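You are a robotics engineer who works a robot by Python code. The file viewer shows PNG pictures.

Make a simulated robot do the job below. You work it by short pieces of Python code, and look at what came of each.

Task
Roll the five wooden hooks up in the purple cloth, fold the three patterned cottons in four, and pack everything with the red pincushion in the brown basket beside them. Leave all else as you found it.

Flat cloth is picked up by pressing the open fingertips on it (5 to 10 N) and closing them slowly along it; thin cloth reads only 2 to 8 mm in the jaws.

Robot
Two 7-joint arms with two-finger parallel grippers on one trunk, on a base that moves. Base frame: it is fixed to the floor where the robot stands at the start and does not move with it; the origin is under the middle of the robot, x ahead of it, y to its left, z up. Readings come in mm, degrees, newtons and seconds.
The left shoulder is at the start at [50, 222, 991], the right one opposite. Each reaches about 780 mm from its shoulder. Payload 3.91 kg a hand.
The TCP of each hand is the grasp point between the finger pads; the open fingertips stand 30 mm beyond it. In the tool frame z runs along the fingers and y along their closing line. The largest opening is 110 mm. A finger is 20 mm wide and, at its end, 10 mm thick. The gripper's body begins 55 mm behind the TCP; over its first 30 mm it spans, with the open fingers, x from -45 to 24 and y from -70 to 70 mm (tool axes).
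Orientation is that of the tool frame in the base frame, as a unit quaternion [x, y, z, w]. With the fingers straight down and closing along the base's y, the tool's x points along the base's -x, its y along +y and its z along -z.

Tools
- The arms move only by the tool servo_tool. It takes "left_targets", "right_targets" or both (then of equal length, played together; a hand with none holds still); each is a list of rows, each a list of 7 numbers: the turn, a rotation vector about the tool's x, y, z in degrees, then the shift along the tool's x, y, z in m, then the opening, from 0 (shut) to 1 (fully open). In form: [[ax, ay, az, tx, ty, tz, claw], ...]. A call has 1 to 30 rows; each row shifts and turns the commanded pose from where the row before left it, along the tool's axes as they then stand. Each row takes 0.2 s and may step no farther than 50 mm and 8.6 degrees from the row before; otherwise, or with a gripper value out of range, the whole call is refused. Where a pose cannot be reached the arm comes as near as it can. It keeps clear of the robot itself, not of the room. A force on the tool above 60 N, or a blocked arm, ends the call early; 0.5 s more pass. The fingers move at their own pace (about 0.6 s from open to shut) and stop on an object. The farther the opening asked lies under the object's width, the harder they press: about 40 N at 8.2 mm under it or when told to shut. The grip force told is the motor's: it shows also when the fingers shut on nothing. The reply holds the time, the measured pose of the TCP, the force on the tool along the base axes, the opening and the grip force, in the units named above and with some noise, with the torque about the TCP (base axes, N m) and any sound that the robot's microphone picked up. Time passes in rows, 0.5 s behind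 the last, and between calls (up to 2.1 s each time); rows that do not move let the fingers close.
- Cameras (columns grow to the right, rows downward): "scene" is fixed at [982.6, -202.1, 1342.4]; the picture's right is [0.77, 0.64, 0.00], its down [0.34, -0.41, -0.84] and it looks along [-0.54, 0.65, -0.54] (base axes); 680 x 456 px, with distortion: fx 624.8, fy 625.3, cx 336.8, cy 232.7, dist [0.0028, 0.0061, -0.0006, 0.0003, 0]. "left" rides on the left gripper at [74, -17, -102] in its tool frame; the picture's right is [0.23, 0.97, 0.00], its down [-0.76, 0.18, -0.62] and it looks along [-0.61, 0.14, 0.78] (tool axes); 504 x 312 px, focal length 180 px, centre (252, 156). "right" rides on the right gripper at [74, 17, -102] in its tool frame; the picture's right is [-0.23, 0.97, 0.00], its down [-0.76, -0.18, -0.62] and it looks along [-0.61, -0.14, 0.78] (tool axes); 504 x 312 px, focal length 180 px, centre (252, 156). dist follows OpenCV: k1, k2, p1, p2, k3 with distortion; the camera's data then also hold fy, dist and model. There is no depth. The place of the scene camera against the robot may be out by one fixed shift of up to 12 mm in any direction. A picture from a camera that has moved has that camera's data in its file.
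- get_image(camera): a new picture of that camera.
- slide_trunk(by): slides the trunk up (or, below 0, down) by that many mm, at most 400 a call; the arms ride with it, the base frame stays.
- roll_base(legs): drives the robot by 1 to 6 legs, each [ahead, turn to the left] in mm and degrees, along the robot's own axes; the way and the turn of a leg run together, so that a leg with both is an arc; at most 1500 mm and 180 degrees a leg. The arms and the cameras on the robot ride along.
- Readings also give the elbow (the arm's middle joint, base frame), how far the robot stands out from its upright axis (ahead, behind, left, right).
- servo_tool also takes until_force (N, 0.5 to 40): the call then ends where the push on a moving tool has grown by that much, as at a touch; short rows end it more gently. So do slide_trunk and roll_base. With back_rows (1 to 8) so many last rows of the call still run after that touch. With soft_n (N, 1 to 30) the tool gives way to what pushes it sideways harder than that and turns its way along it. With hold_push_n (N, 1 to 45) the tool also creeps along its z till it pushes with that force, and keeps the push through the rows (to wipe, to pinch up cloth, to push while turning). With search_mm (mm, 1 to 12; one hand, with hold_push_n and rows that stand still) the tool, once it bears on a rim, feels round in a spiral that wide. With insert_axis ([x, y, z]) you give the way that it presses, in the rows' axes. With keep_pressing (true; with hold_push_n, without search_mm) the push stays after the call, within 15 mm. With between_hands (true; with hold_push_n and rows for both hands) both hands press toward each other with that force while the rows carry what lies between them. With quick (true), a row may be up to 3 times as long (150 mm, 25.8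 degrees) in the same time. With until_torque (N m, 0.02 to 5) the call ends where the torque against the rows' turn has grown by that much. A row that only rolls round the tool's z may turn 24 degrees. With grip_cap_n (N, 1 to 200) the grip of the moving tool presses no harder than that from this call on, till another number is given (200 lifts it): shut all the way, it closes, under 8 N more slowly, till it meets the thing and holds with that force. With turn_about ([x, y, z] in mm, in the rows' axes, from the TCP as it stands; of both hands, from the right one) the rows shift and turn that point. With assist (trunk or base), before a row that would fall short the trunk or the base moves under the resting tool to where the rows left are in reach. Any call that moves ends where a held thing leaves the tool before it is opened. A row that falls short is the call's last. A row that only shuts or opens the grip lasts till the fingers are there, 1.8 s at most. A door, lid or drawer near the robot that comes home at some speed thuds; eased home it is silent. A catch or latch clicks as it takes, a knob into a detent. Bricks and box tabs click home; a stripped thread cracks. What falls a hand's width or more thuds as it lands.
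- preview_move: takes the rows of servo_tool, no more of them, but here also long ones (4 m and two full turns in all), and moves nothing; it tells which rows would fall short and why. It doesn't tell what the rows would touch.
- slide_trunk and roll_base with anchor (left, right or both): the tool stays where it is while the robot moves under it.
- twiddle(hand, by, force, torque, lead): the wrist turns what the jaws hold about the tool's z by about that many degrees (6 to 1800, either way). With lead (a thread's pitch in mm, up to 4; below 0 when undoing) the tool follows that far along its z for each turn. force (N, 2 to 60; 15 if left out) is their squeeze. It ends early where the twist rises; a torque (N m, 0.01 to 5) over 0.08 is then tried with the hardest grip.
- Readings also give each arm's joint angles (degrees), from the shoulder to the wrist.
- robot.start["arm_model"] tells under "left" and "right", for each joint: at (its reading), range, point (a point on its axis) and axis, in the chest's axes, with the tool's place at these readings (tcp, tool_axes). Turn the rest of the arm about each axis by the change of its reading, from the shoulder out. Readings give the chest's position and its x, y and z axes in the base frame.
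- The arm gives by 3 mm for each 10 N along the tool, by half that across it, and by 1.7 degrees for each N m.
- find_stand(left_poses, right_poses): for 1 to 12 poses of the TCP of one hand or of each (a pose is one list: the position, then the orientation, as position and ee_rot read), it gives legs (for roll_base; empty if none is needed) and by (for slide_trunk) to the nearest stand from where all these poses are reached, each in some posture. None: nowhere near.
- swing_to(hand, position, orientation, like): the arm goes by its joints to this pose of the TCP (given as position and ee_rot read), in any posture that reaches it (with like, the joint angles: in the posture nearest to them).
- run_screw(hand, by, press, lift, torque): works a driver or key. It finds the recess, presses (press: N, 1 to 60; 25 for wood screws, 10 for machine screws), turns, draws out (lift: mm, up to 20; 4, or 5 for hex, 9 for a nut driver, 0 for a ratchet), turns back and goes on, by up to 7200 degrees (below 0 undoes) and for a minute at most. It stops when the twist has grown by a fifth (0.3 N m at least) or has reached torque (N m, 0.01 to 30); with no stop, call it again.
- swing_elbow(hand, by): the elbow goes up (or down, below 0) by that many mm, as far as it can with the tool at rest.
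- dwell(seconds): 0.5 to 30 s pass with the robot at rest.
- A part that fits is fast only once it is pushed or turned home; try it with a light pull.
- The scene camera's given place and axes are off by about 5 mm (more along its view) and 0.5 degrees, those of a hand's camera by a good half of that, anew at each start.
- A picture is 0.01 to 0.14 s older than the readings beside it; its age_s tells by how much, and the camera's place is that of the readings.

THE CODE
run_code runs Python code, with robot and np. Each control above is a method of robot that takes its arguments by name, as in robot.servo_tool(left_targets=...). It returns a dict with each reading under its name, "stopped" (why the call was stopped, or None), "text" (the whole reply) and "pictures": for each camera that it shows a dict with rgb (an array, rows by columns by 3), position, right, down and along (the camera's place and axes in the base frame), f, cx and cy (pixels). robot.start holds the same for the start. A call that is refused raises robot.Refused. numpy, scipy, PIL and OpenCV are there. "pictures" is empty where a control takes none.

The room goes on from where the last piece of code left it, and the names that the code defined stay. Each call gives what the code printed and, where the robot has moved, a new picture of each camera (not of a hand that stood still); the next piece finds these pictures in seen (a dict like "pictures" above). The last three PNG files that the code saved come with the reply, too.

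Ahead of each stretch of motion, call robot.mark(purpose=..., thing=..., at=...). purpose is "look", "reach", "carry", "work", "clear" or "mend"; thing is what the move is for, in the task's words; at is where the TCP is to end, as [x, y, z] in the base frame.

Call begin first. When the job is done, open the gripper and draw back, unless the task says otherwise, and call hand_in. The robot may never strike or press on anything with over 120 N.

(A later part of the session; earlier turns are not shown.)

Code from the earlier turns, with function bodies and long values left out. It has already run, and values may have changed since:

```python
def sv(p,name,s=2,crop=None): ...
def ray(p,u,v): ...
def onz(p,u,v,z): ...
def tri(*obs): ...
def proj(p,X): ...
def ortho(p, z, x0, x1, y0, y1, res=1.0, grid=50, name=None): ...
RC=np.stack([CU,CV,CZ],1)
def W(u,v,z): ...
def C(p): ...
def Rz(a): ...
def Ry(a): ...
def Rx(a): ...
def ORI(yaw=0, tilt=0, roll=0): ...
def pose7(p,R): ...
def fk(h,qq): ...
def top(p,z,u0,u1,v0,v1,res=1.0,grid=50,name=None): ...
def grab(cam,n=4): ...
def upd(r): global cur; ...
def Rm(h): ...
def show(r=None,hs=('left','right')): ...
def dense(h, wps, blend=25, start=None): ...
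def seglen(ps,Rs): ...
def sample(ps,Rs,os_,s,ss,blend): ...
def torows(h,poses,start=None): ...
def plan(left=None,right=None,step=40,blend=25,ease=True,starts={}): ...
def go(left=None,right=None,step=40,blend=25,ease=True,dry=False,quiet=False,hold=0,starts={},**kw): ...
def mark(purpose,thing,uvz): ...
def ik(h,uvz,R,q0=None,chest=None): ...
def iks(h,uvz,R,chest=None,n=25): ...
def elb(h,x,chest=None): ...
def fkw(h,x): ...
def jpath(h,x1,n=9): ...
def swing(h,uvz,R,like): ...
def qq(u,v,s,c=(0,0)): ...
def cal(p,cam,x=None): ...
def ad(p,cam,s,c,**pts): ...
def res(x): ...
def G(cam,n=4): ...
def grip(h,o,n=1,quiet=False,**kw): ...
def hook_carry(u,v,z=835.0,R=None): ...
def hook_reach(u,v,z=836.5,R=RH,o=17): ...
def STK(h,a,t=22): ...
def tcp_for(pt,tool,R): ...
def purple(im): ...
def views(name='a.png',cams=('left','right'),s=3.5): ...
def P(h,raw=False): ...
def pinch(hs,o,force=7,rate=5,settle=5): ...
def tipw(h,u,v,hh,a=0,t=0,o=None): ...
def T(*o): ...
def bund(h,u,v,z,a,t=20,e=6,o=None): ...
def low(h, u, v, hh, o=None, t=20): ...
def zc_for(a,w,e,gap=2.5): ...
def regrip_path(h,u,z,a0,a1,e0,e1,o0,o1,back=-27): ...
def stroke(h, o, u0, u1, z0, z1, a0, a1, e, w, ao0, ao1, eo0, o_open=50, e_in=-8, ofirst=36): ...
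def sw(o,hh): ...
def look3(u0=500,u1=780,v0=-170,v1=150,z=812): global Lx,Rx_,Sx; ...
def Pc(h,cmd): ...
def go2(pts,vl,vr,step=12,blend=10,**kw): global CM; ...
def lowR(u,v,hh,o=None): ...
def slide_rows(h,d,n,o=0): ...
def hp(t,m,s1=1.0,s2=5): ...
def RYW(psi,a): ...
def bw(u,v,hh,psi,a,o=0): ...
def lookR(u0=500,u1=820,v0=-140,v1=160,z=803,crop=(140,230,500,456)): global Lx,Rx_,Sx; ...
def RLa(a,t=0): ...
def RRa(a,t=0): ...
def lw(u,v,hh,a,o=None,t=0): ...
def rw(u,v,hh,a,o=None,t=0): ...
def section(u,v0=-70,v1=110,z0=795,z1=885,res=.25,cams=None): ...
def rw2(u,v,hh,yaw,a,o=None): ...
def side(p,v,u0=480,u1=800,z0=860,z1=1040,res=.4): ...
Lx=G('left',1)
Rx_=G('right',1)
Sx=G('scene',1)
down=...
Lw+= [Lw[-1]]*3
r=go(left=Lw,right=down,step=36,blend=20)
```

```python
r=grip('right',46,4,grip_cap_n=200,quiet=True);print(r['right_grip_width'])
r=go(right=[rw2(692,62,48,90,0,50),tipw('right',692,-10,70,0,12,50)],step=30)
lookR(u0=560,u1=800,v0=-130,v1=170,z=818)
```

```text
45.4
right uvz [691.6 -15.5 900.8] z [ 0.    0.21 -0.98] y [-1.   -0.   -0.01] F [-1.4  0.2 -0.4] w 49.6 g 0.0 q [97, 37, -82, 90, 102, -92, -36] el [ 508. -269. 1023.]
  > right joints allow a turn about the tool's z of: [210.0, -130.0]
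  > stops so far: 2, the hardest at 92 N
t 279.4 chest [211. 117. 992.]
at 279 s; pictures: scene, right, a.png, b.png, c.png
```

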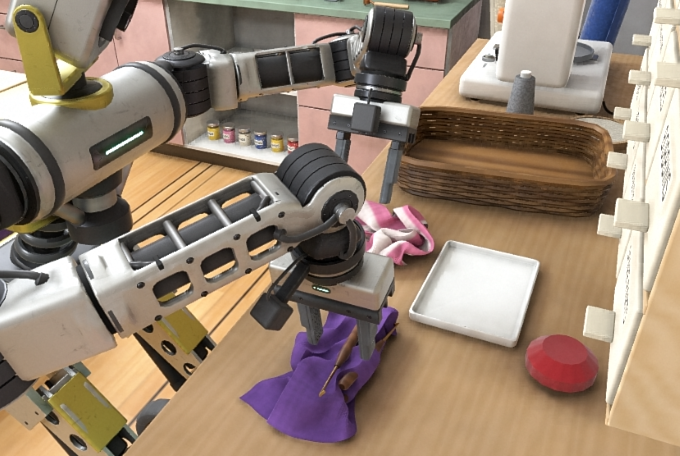

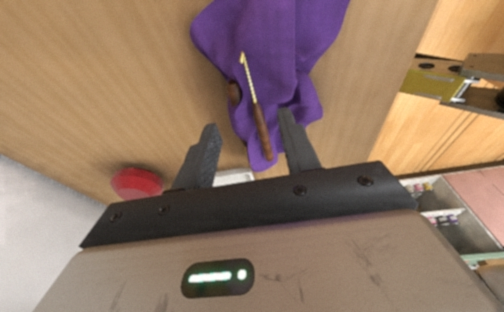

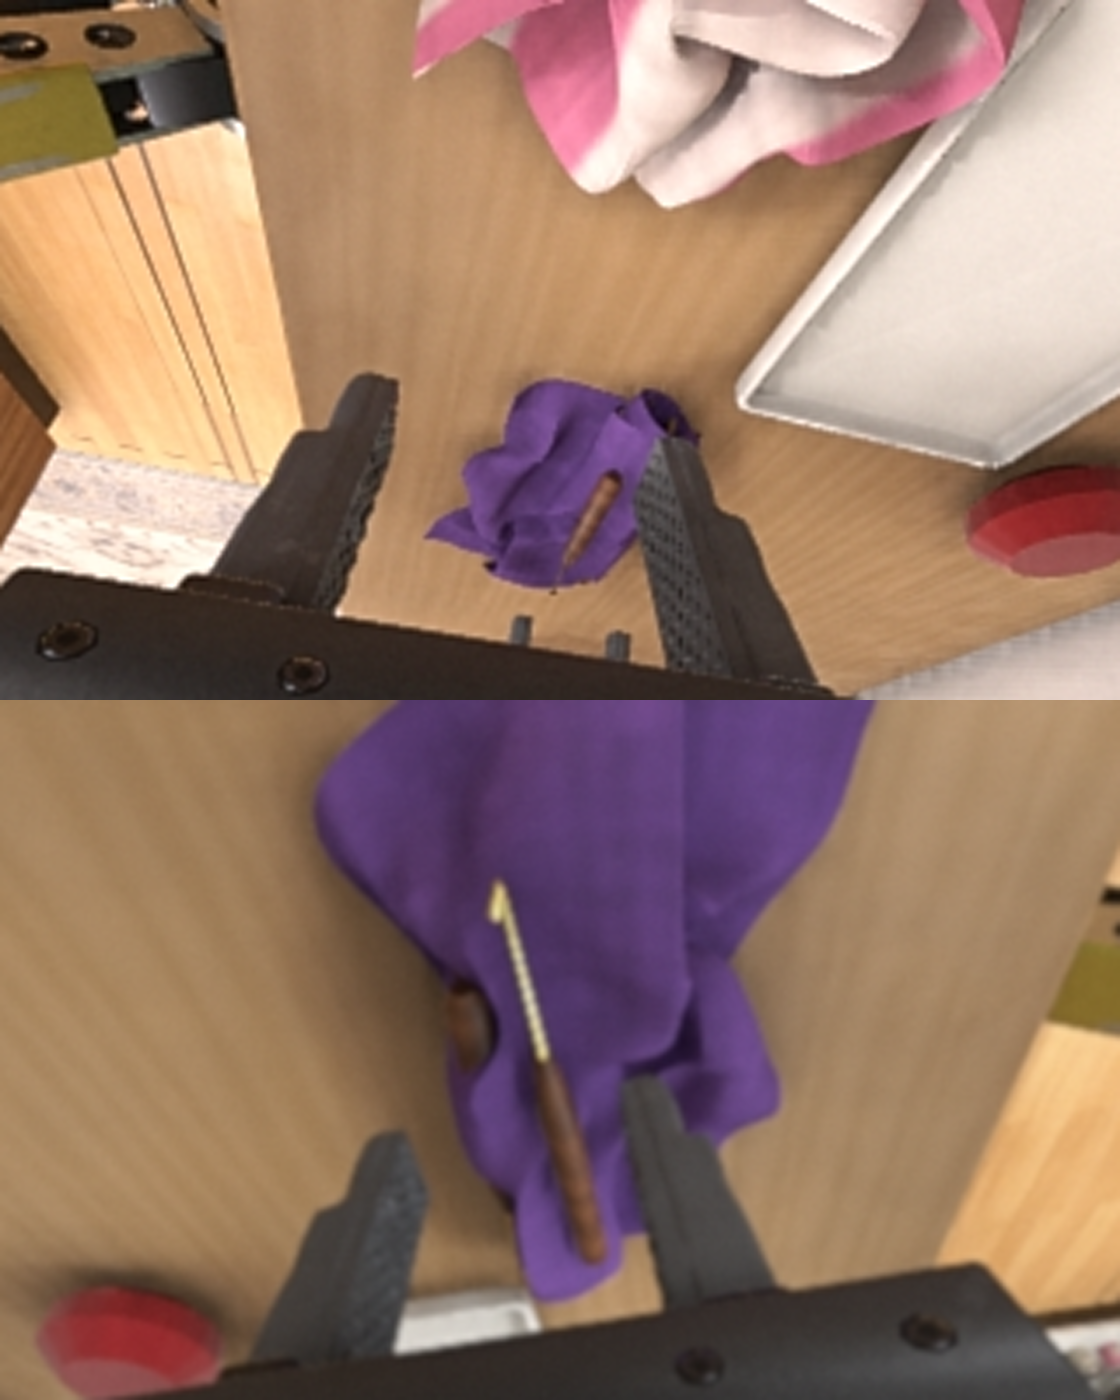

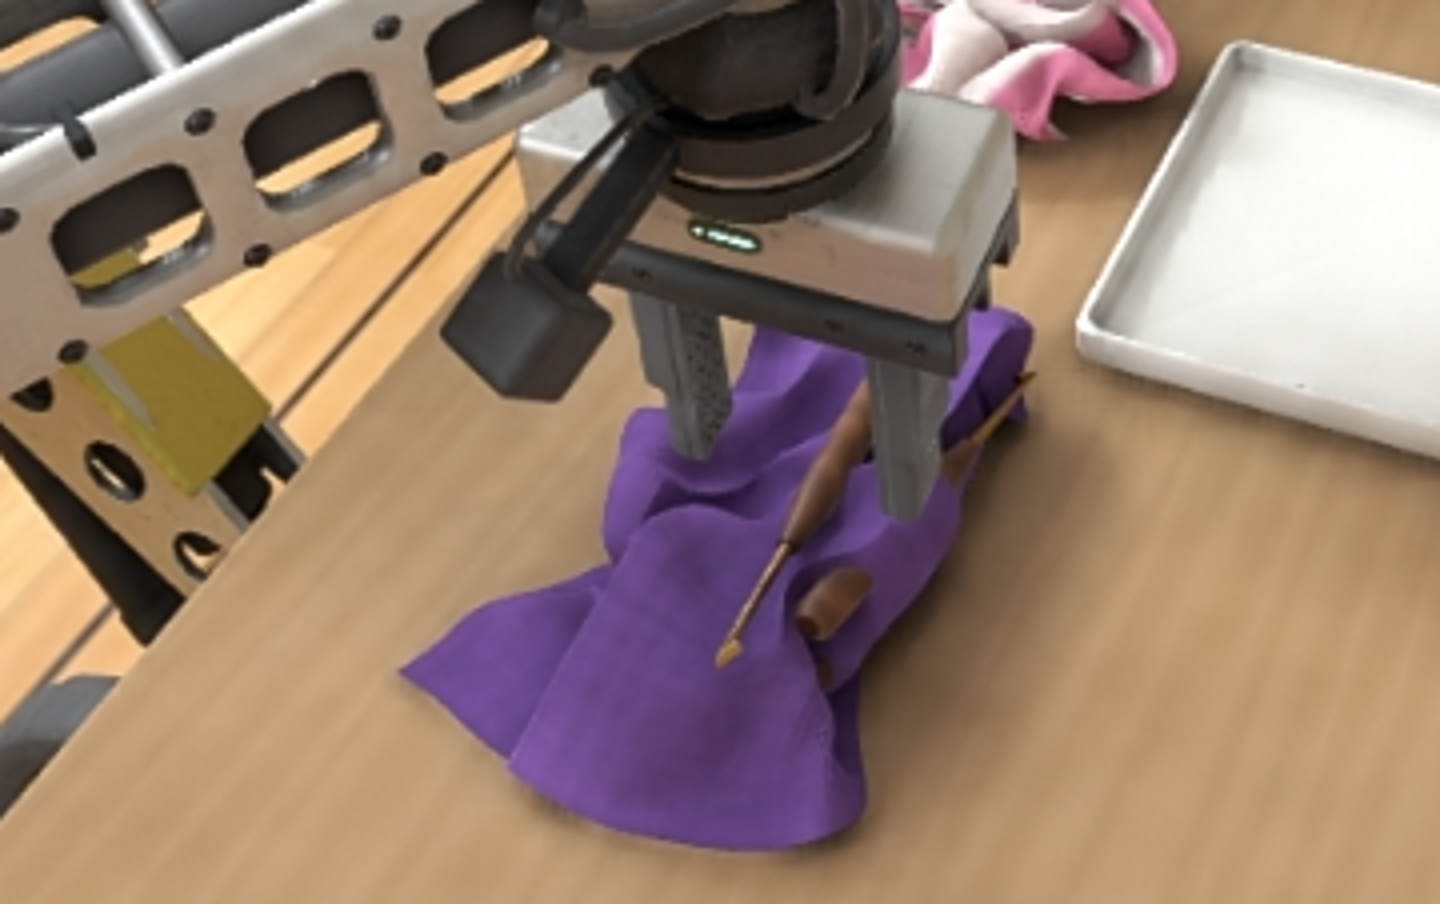

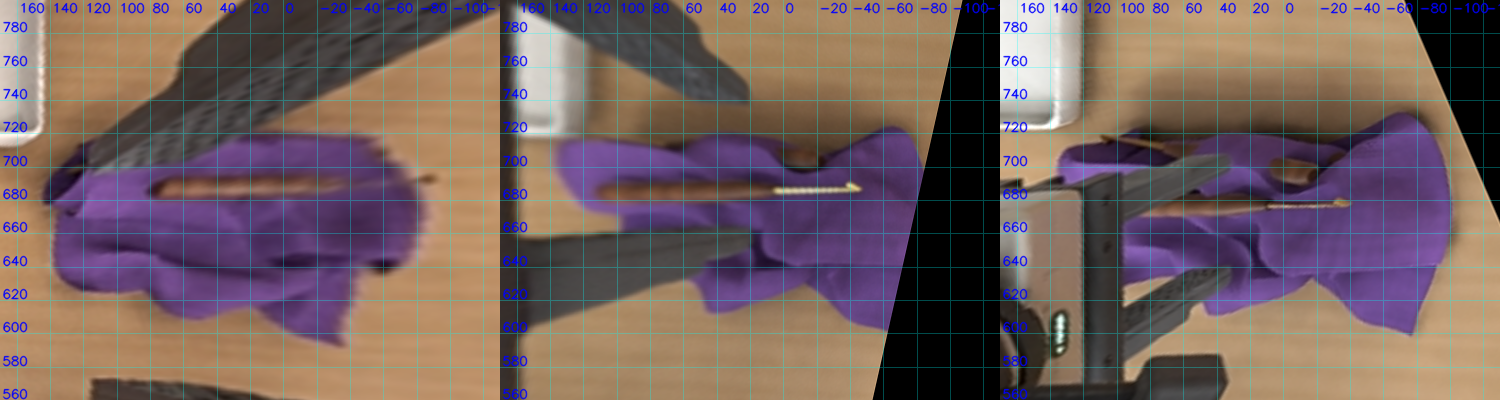

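```python
Lx=G('left',8);Rx_=G('right',8);Sx=G('scene',8)
sv(Sx,'b.png',8,(280,290,420,420));sv(Rx_,'a.png',7,(200,30,310,190));sv(Lx,'c.png',10,(210,95,310,180))
for u in (700,730,760):
  for t in (0,10,20):
    w=tipw('left',u,10,3,0,t);q,e=ik('left',w[0],w[1]);print(u,t,q.astype(int),e)
```

```text
700 0 [ 93 -12 -87  49  91 -93 -28] 0.0
700 10 [ 90  -4 -84  60  91 -86 -26] 0.0
700 20 [ 87   3 -81  68  92 -79 -26] 0.0
730 0 [ 93 -19 -87  33  90 -93 -38] 0.0
730 10 [ 91  -8 -84  48  92 -87 -34] 0.0
730 20 [ 87   0 -80  57  93 -80 -33] 0.0
760 0 [ 94 -23 -90  20  92 -91 -46] 12.2
760 10 [ 91 -16 -84  28  92 -87 -45] 0.1
760 20 [ 88  -6 -80  43  95 -81 -42] 0.0
at 279 s; pictures: b.png, a.png, c.png
```

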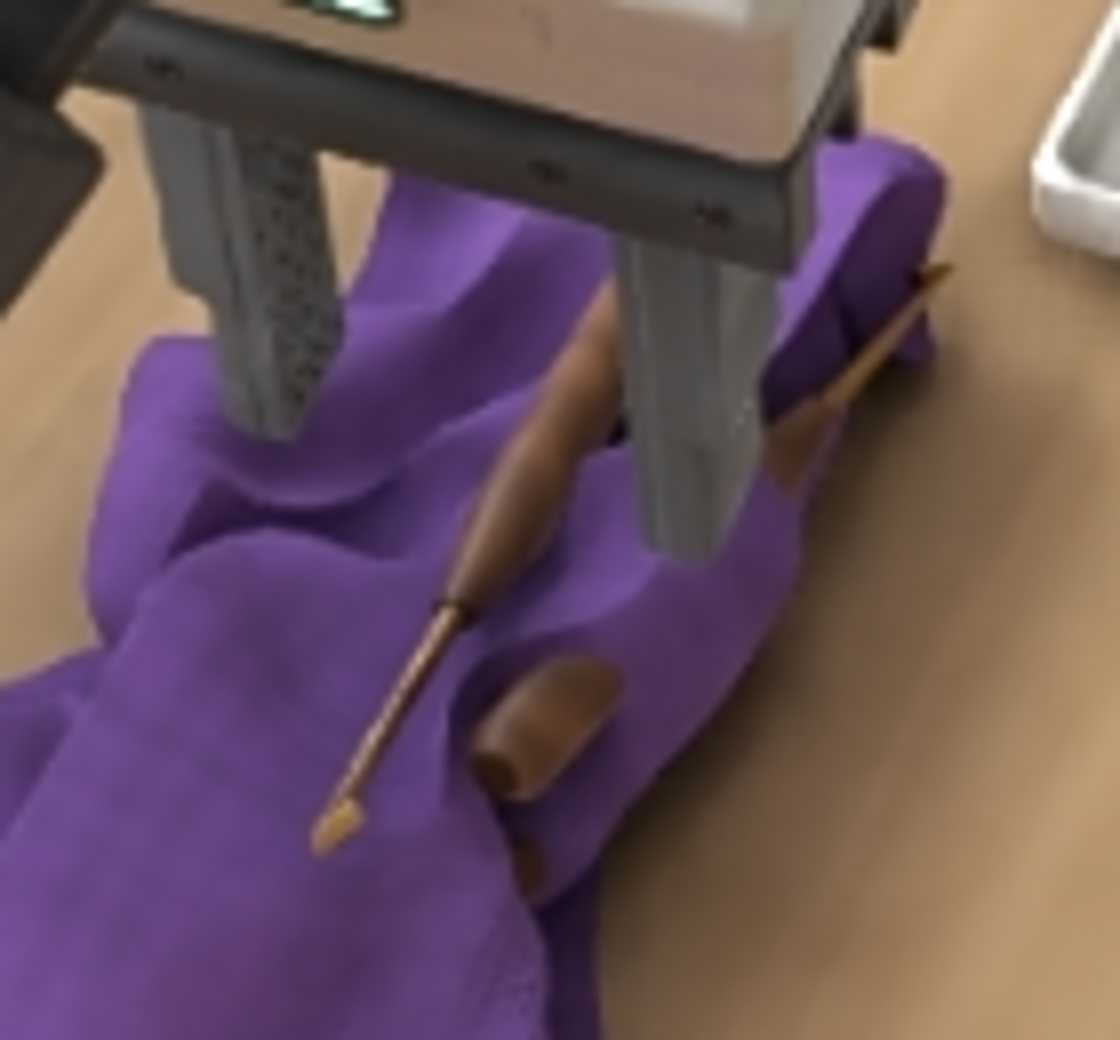

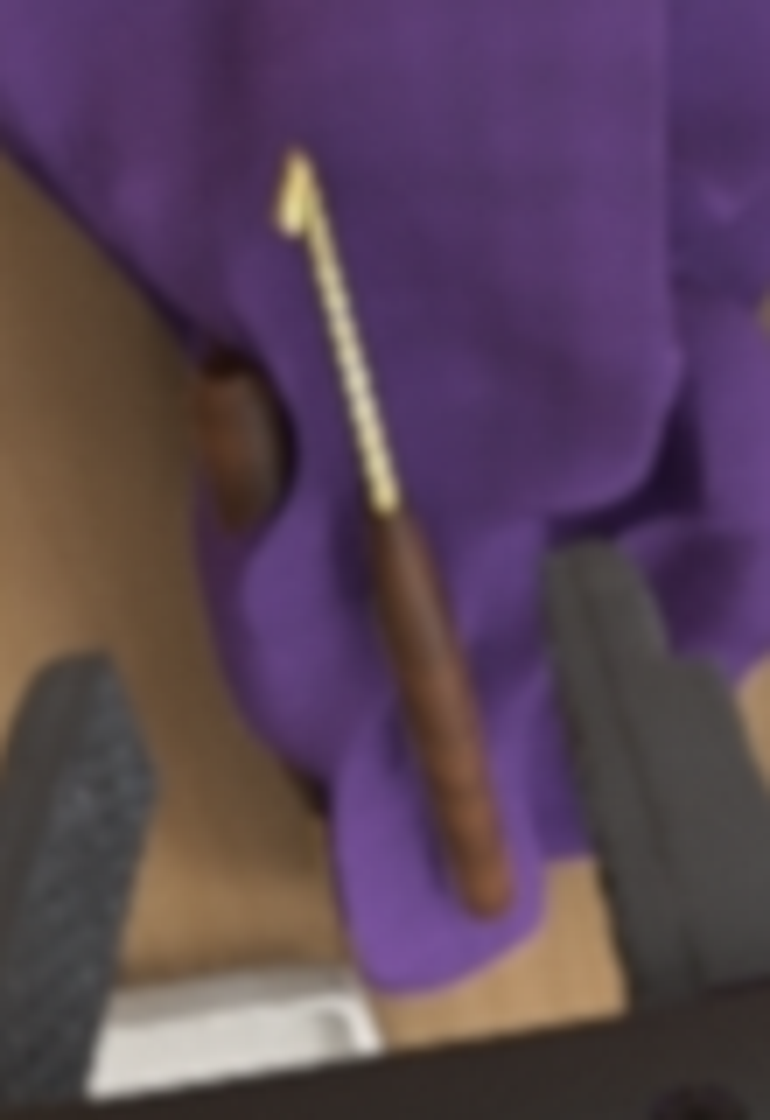

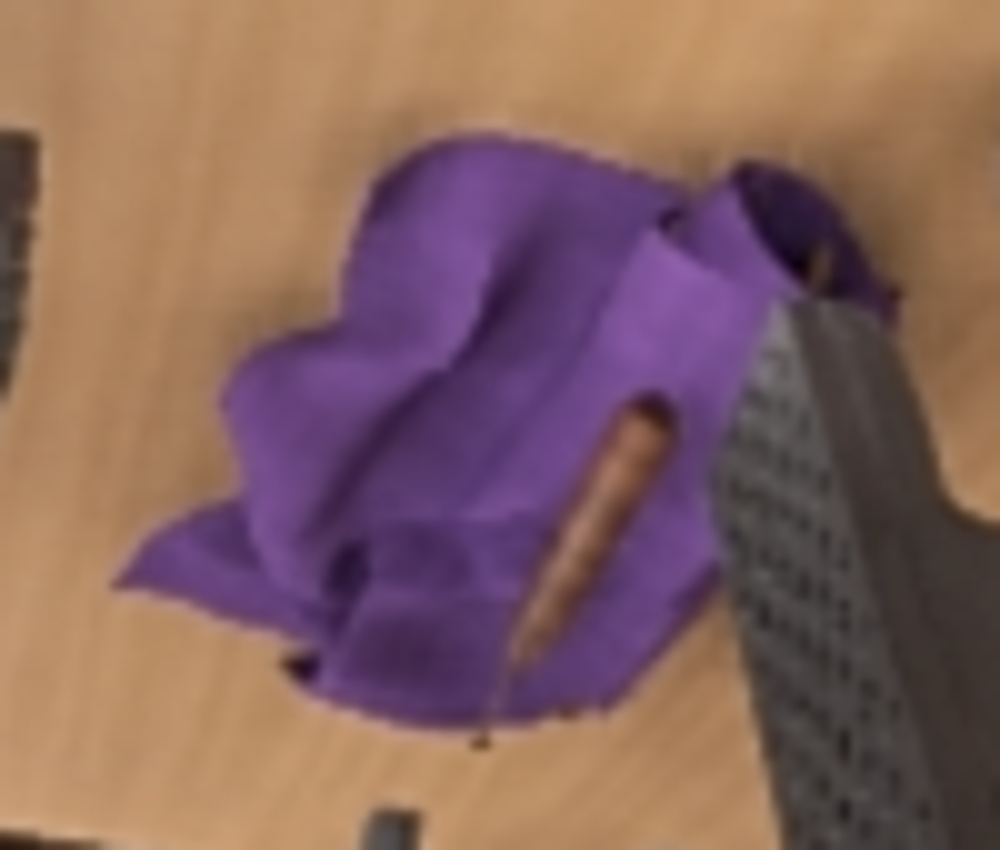

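```python
S_=lambda x,y:(Sx,*qq(x,y,8,(280,290)));R_=lambda x,y:(Rx_,*qq(x,y,7,(200,30)));L_=lambda x,y:(Lx,*qq(x,y,10,(210,95)))
print('A tip',T(S_(318,852),R_(298,150),L_(481,745)))
print('A neck',T(S_(452,608),R_(386,512),L_(520,670)))
print('A butt',T(R_(488,905),L_(652,408)))
print('B butt',T(S_(494,772),R_(228,362)))
print('B tip',T(S_(950,267),L_(895,292)))
for z in (815,820,825,830): print(z,C(onz(*S_(828,405),z)).round(),C(onz(*S_(950,267),z)).round(),C(onz(*S_(525,865),z)).round())
```

```text
A tip (array([685.2, -52.8, 833.3]), [0.8, 0.3, 0.8])
A neck (array([684. ,  -5.8, 834.8]), [0.6, 0.8, 0.3])
A butt (array([682.6,  92.9, 829.4]), [1.2, 1.2])
B butt (array([700.1, -30.1, 832.4]), [0.0, 0.0])
B tip (array([716.5, 115.8, 812.1]), [0.6, 0.6])
815 [711.  75. 815.] [718. 113. 815.] [704. -29. 815.]
820 [713.  70. 820.] [720. 107. 820.] [706. -33. 820.]
825 [714.  64. 825.] [721. 101. 825.] [708. -37. 825.]
830 [716.  59. 830.] [723.  96. 830.] [709. -42. 830.]
at 279 s; pictures: none, as the robot has not moved
```

```python
mark('reach','a wooden hook',tipw('right',683.3,55,27.5,0,0)[0])
r=go(right=[tipw('right',684,40,58,0,4,24),tipw('right',683.3,55,42,0,0,22)],step=30,quiet=True)
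assert not r['stopped'] and r['right_grip_width']<26
r=go(right=[tipw('right',683.3,55,27,0,0,22)],step=5,until_force=6)
r=grip('right',0,1,grip_cap_n=15)
mark('carry','a wooden hook',tipw('right',772,33,3,0,0)[0])
r=go(right=[tipw('right',684,55,52,0,0,0)],step=20)
lookR(u0=560,u1=800,v0=-130,v1=170,z=818)
```

```text
right uvz [683.4  54.7 857.3] z [ 0.  0. -1.] y [-1.  0. -0.] F [-0.8 -1.1  0.3] w 19.6 g 0.1 q [97, 22, -89, 86, 96, -94, -25] el [ 542. -197. 1025.]
  > right joints allow a turn about the tool's z of: [200.0, -140.0]
  > stops so far: 2, the hardest at 92 N
t 282.3 chest [211. 117. 992.]
right uvz [683.4  54.6 857.6] z [ 0.  0. -1.] y [-1.  0. -0.] F [-0.7 -1.5  0.5] w 10.9 g 15.5 q [97, 22, -89, 86, 96, -94, -25] el [ 542. -197. 1025.]
  > right joints allow a turn about the tool's z of: [200.0, -140.0]
  > stops so far: 2, the hardest at 92 N
t 283.3 chest [211. 117. 992.]
right uvz [683.6  55.3 883.1] z [-0. -0. -1.] y [-1. -0.  0.] F [-0.1 -1.7 -2.3] w 10.9 g 15.7 q [99, 21, -87, 84, 98, -97, -26] el [ 541. -193. 1037.]
  > right joints allow a turn about the tool's z of: [200.0, -140.0]
  > stops so far: 2, the hardest at 92 N
t 284.3 chest [211. 117. 992.]
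at 284 s; pictures: scene, right, a.png, b.png, c.png
```

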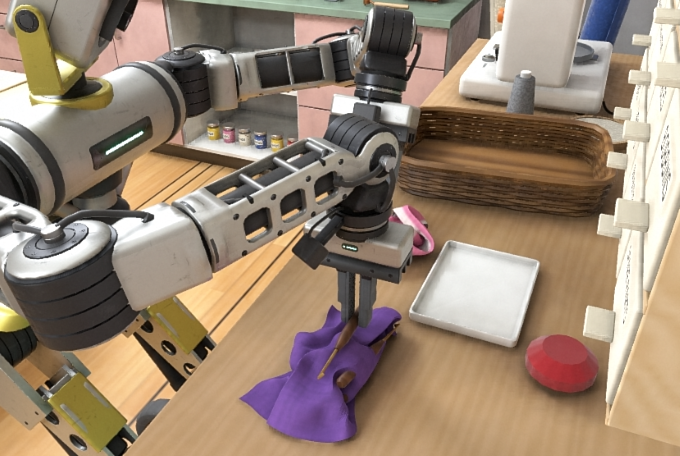

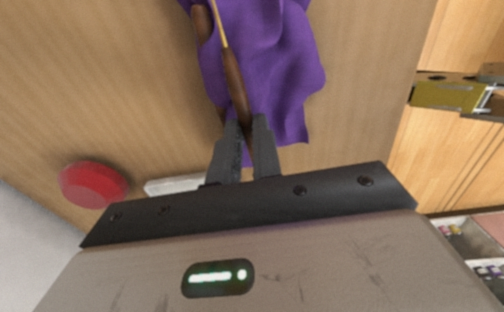

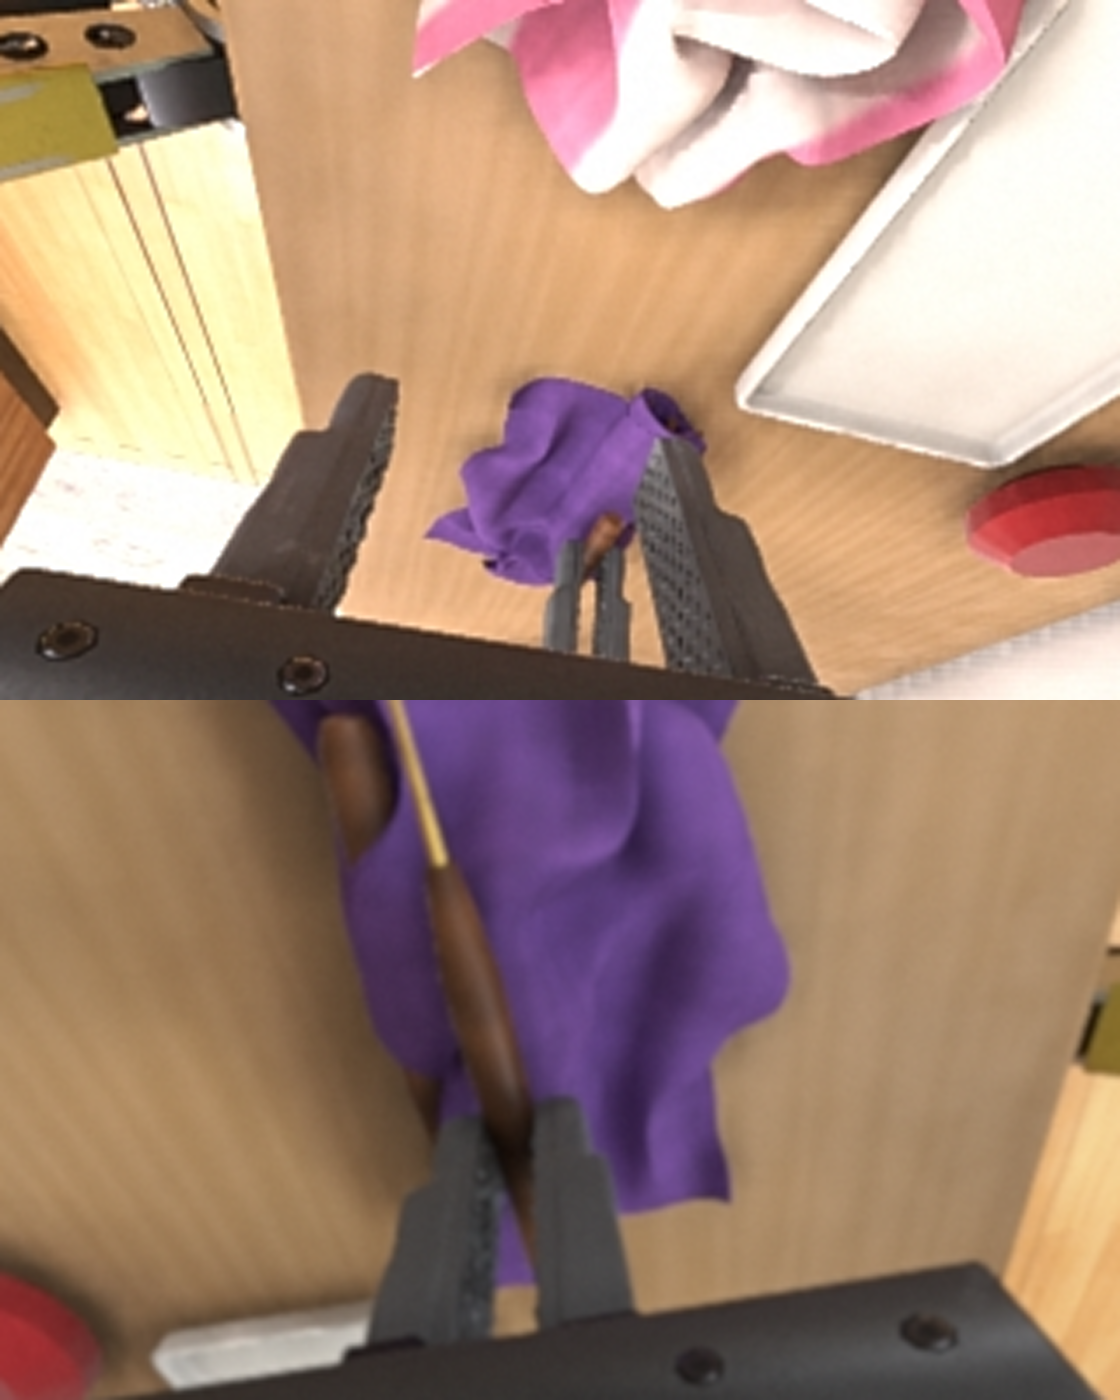

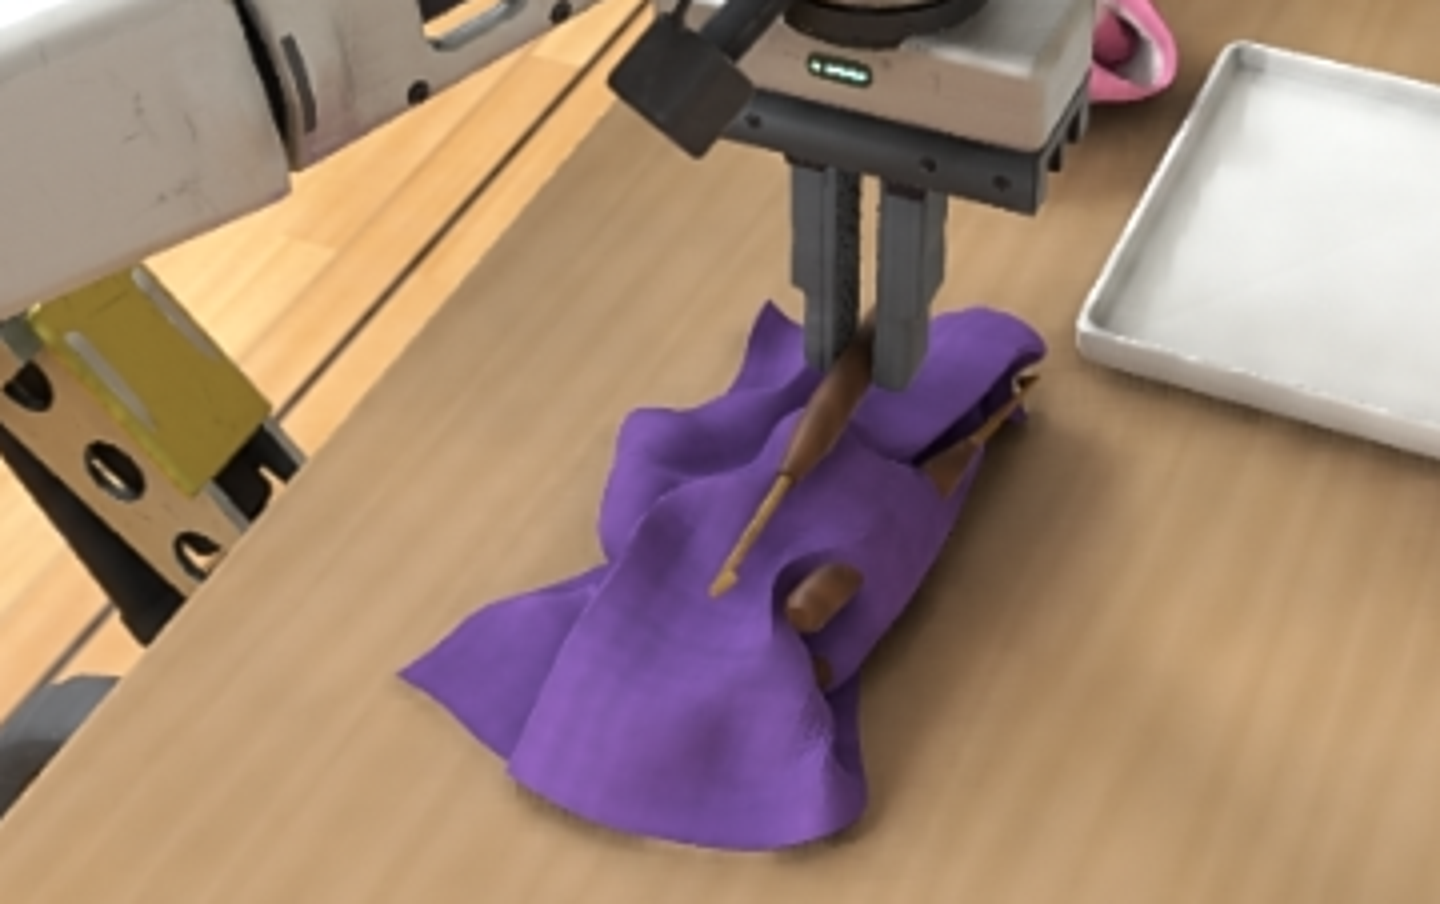

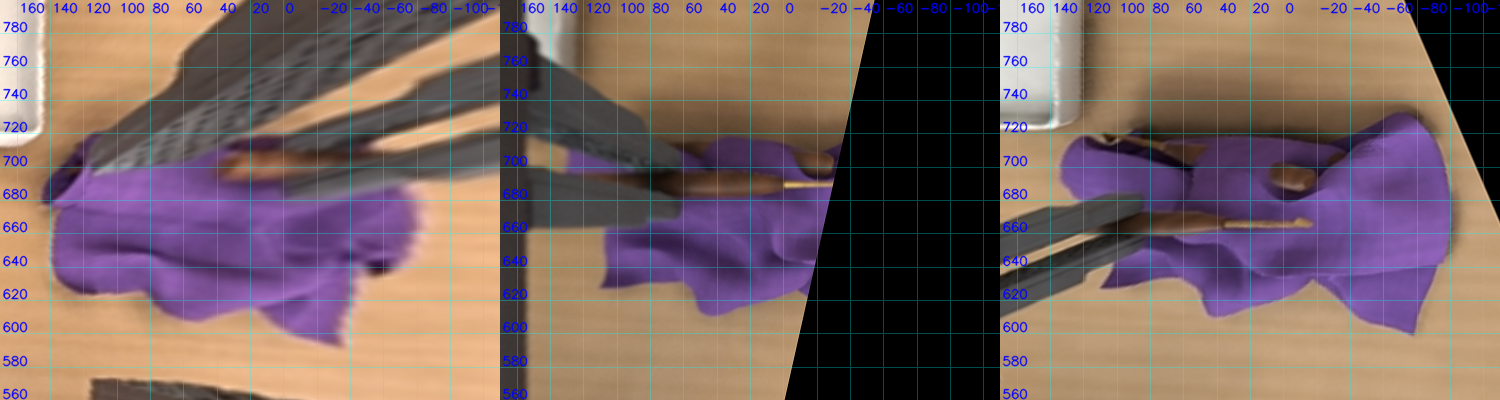

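```python
r=go(right=[tipw('right',745,45,48,0,0,0),tipw('right',778,33,14,0,0,0)],step=28,quiet=True)
r=go(right=[tipw('right',778,33,2.5,0,0,0)],step=4,until_force=5)
r=grip('right',22,2,grip_cap_n=200,quiet=True);print(r['right_grip_width'])
mark('reach','a wooden hook',tipw('right',701,-20,27,0,10)[0])
r=go(right=[tipw('right',778,30,40,0,2,24),tipw('right',701,-26,62,0,10,24)],left=[((625,215,935),STK('left',0,23),50),low('left',647,98,45,40)],step=32)
lookR(u0=560,u1=800,v0=-130,v1=170,z=818)
```

```text
right uvz [778.3  32.4 834.2] z [ 0.  0. -1.] y [-1.  0. -0.] F [-0.8 -0.7 -0.4] w 10.9 g 15.0 q [94, 12, -91, 56, 93, -92, -46] el [ 554. -151. 1012.]
  > right joints allow a turn about the tool's z of: [220.0, -120.0]
  > stops so far: 2, the hardest at 92 N
t 287.0 chest [211. 117. 992.]
22.1
left uvz [646.5  98.8 877.1] z [ 0.   -0.34 -0.94] y [ 1. -0.  0.] F [-0.4 -1.   1.1] w 41.2 g 0.1 q [89, 21, -77, 94, 96, -83, -17] el [546. 427. 993.]
right uvz [700.5 -31.4 892.4] z [ 0.    0.18 -0.98] y [-1. -0. -0.] F [-1.4 -0.2 -0.2] w 24.9 g 0.2 q [96, 37, -83, 88, 101, -93, -38] el [ 506. -271. 1023.]
  > left joints allow a turn about the tool's z of: [150.0, -190.0]
  > right joints allow a turn about the tool's z of: [210.0, -130.0]
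  > stops so far: 2, the hardest at 92 N
t 289.7 chest [211. 117. 992.]
at 290 s; pictures: scene, right, left, a.png, b.png, c.png
```

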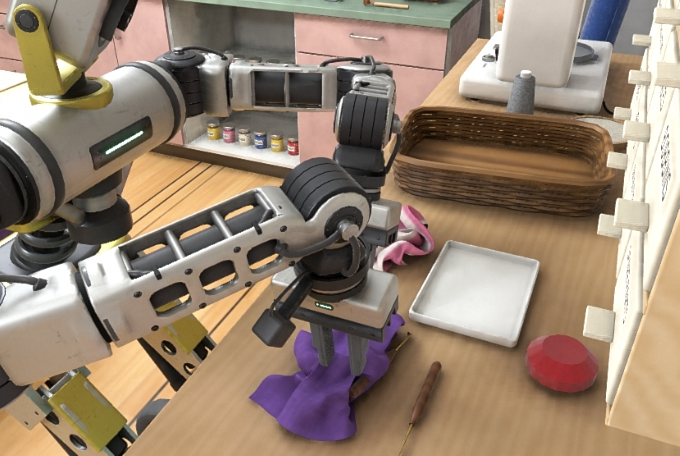

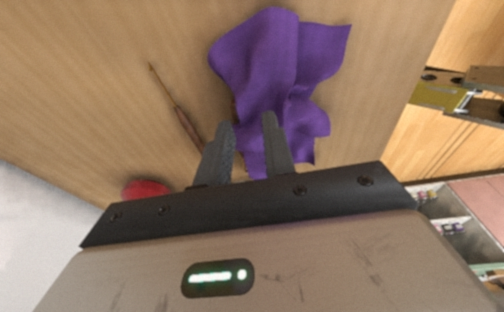

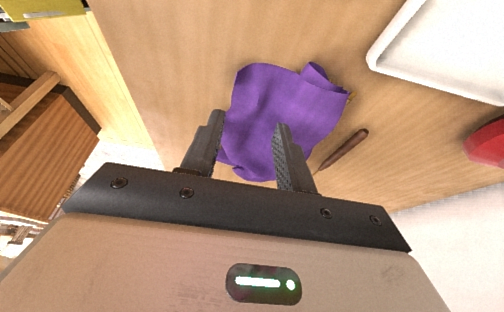

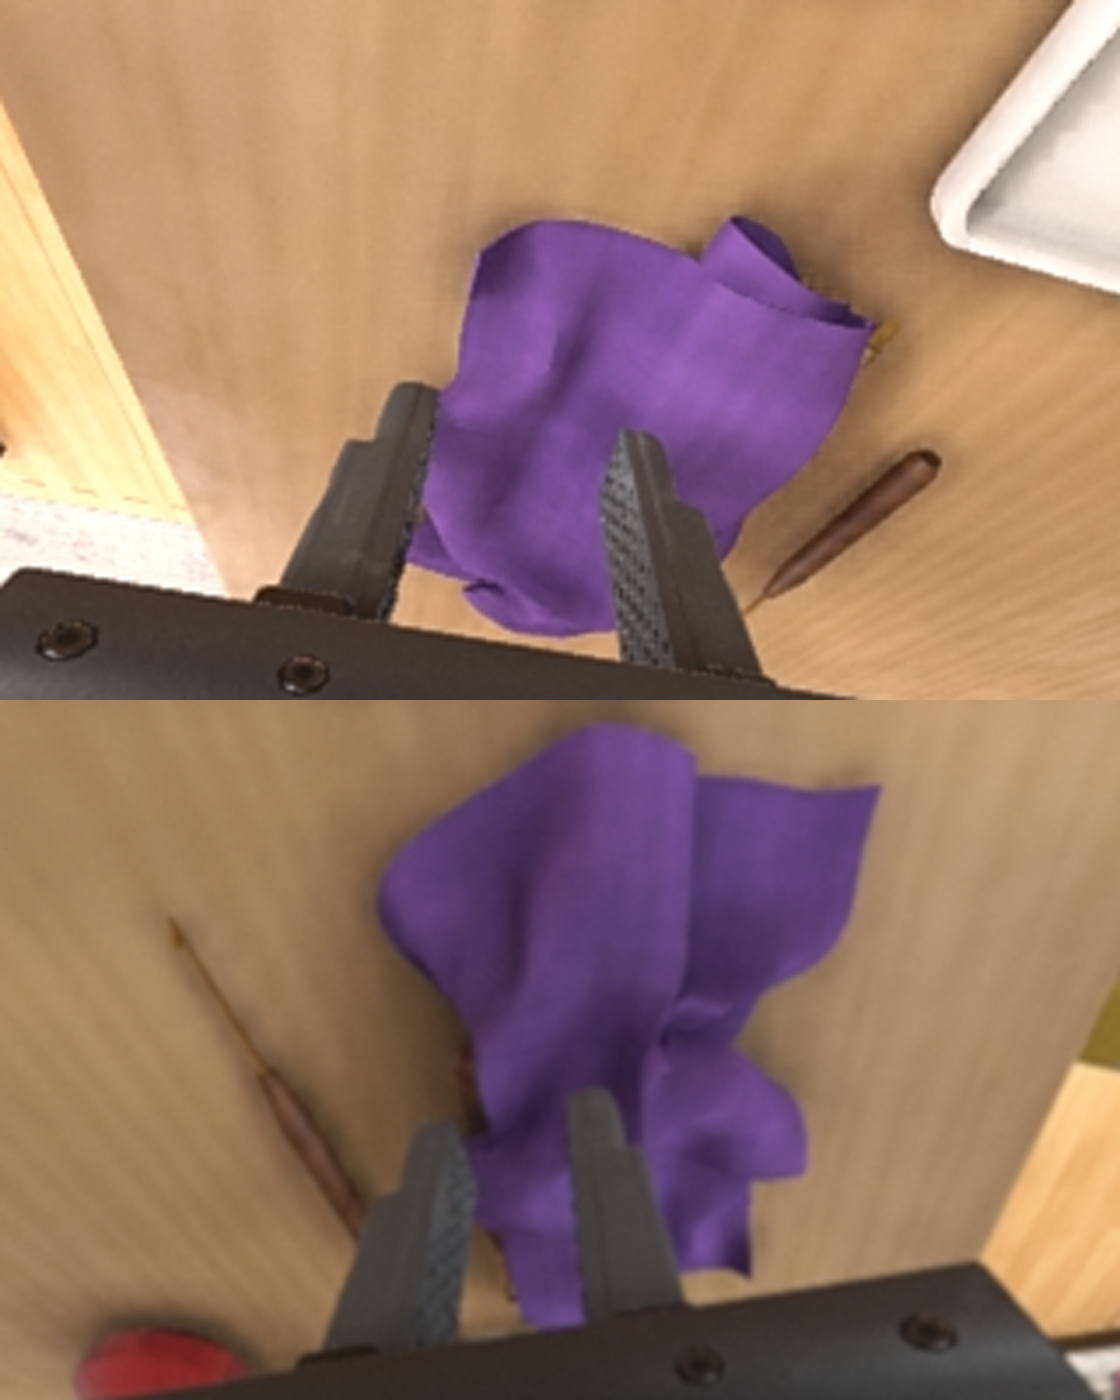

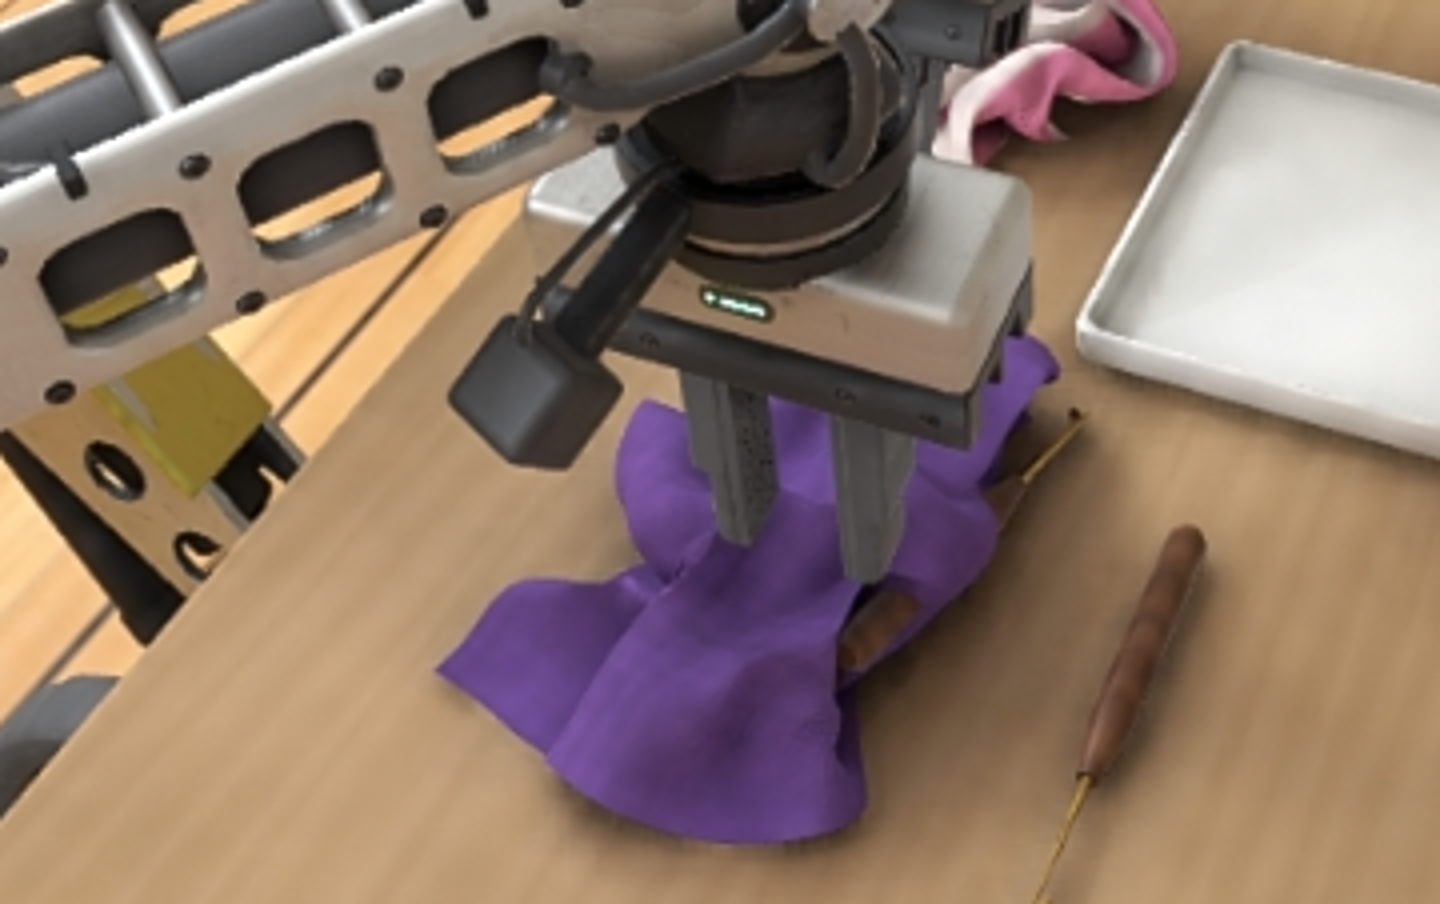

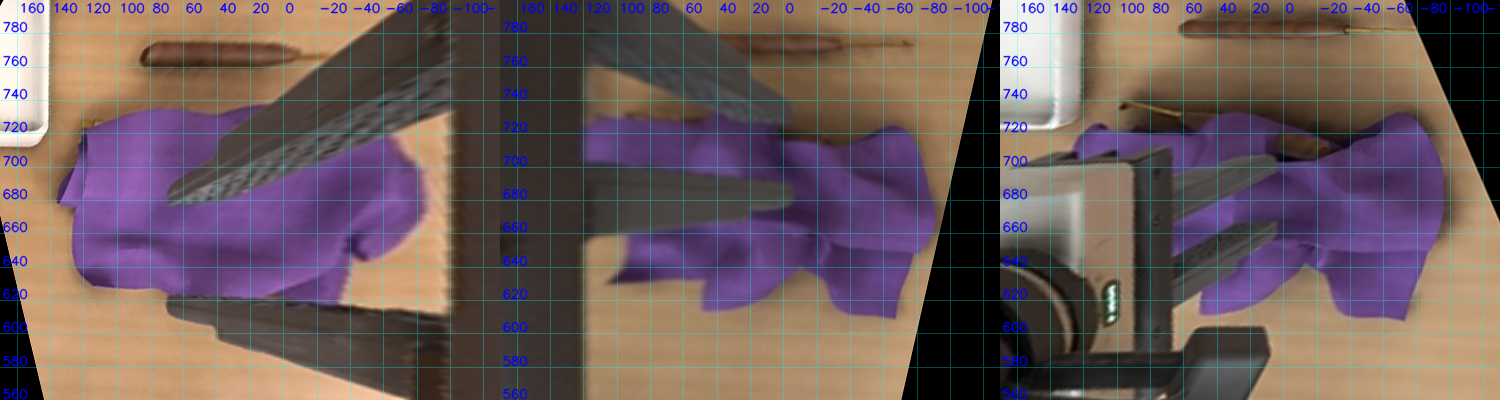

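```python
Lx=G('left',4);Rx_=G('right',4);Sx=G('scene',4)
sv(Sx,'b.png',8,(300,300,440,430));sv(Rx_,'a.png',10,(190,60,290,190));sv(Lx,'c.png',10,(280,50,380,160))
```

```text
at 290 s; pictures: b.png, a.png, c.png
```

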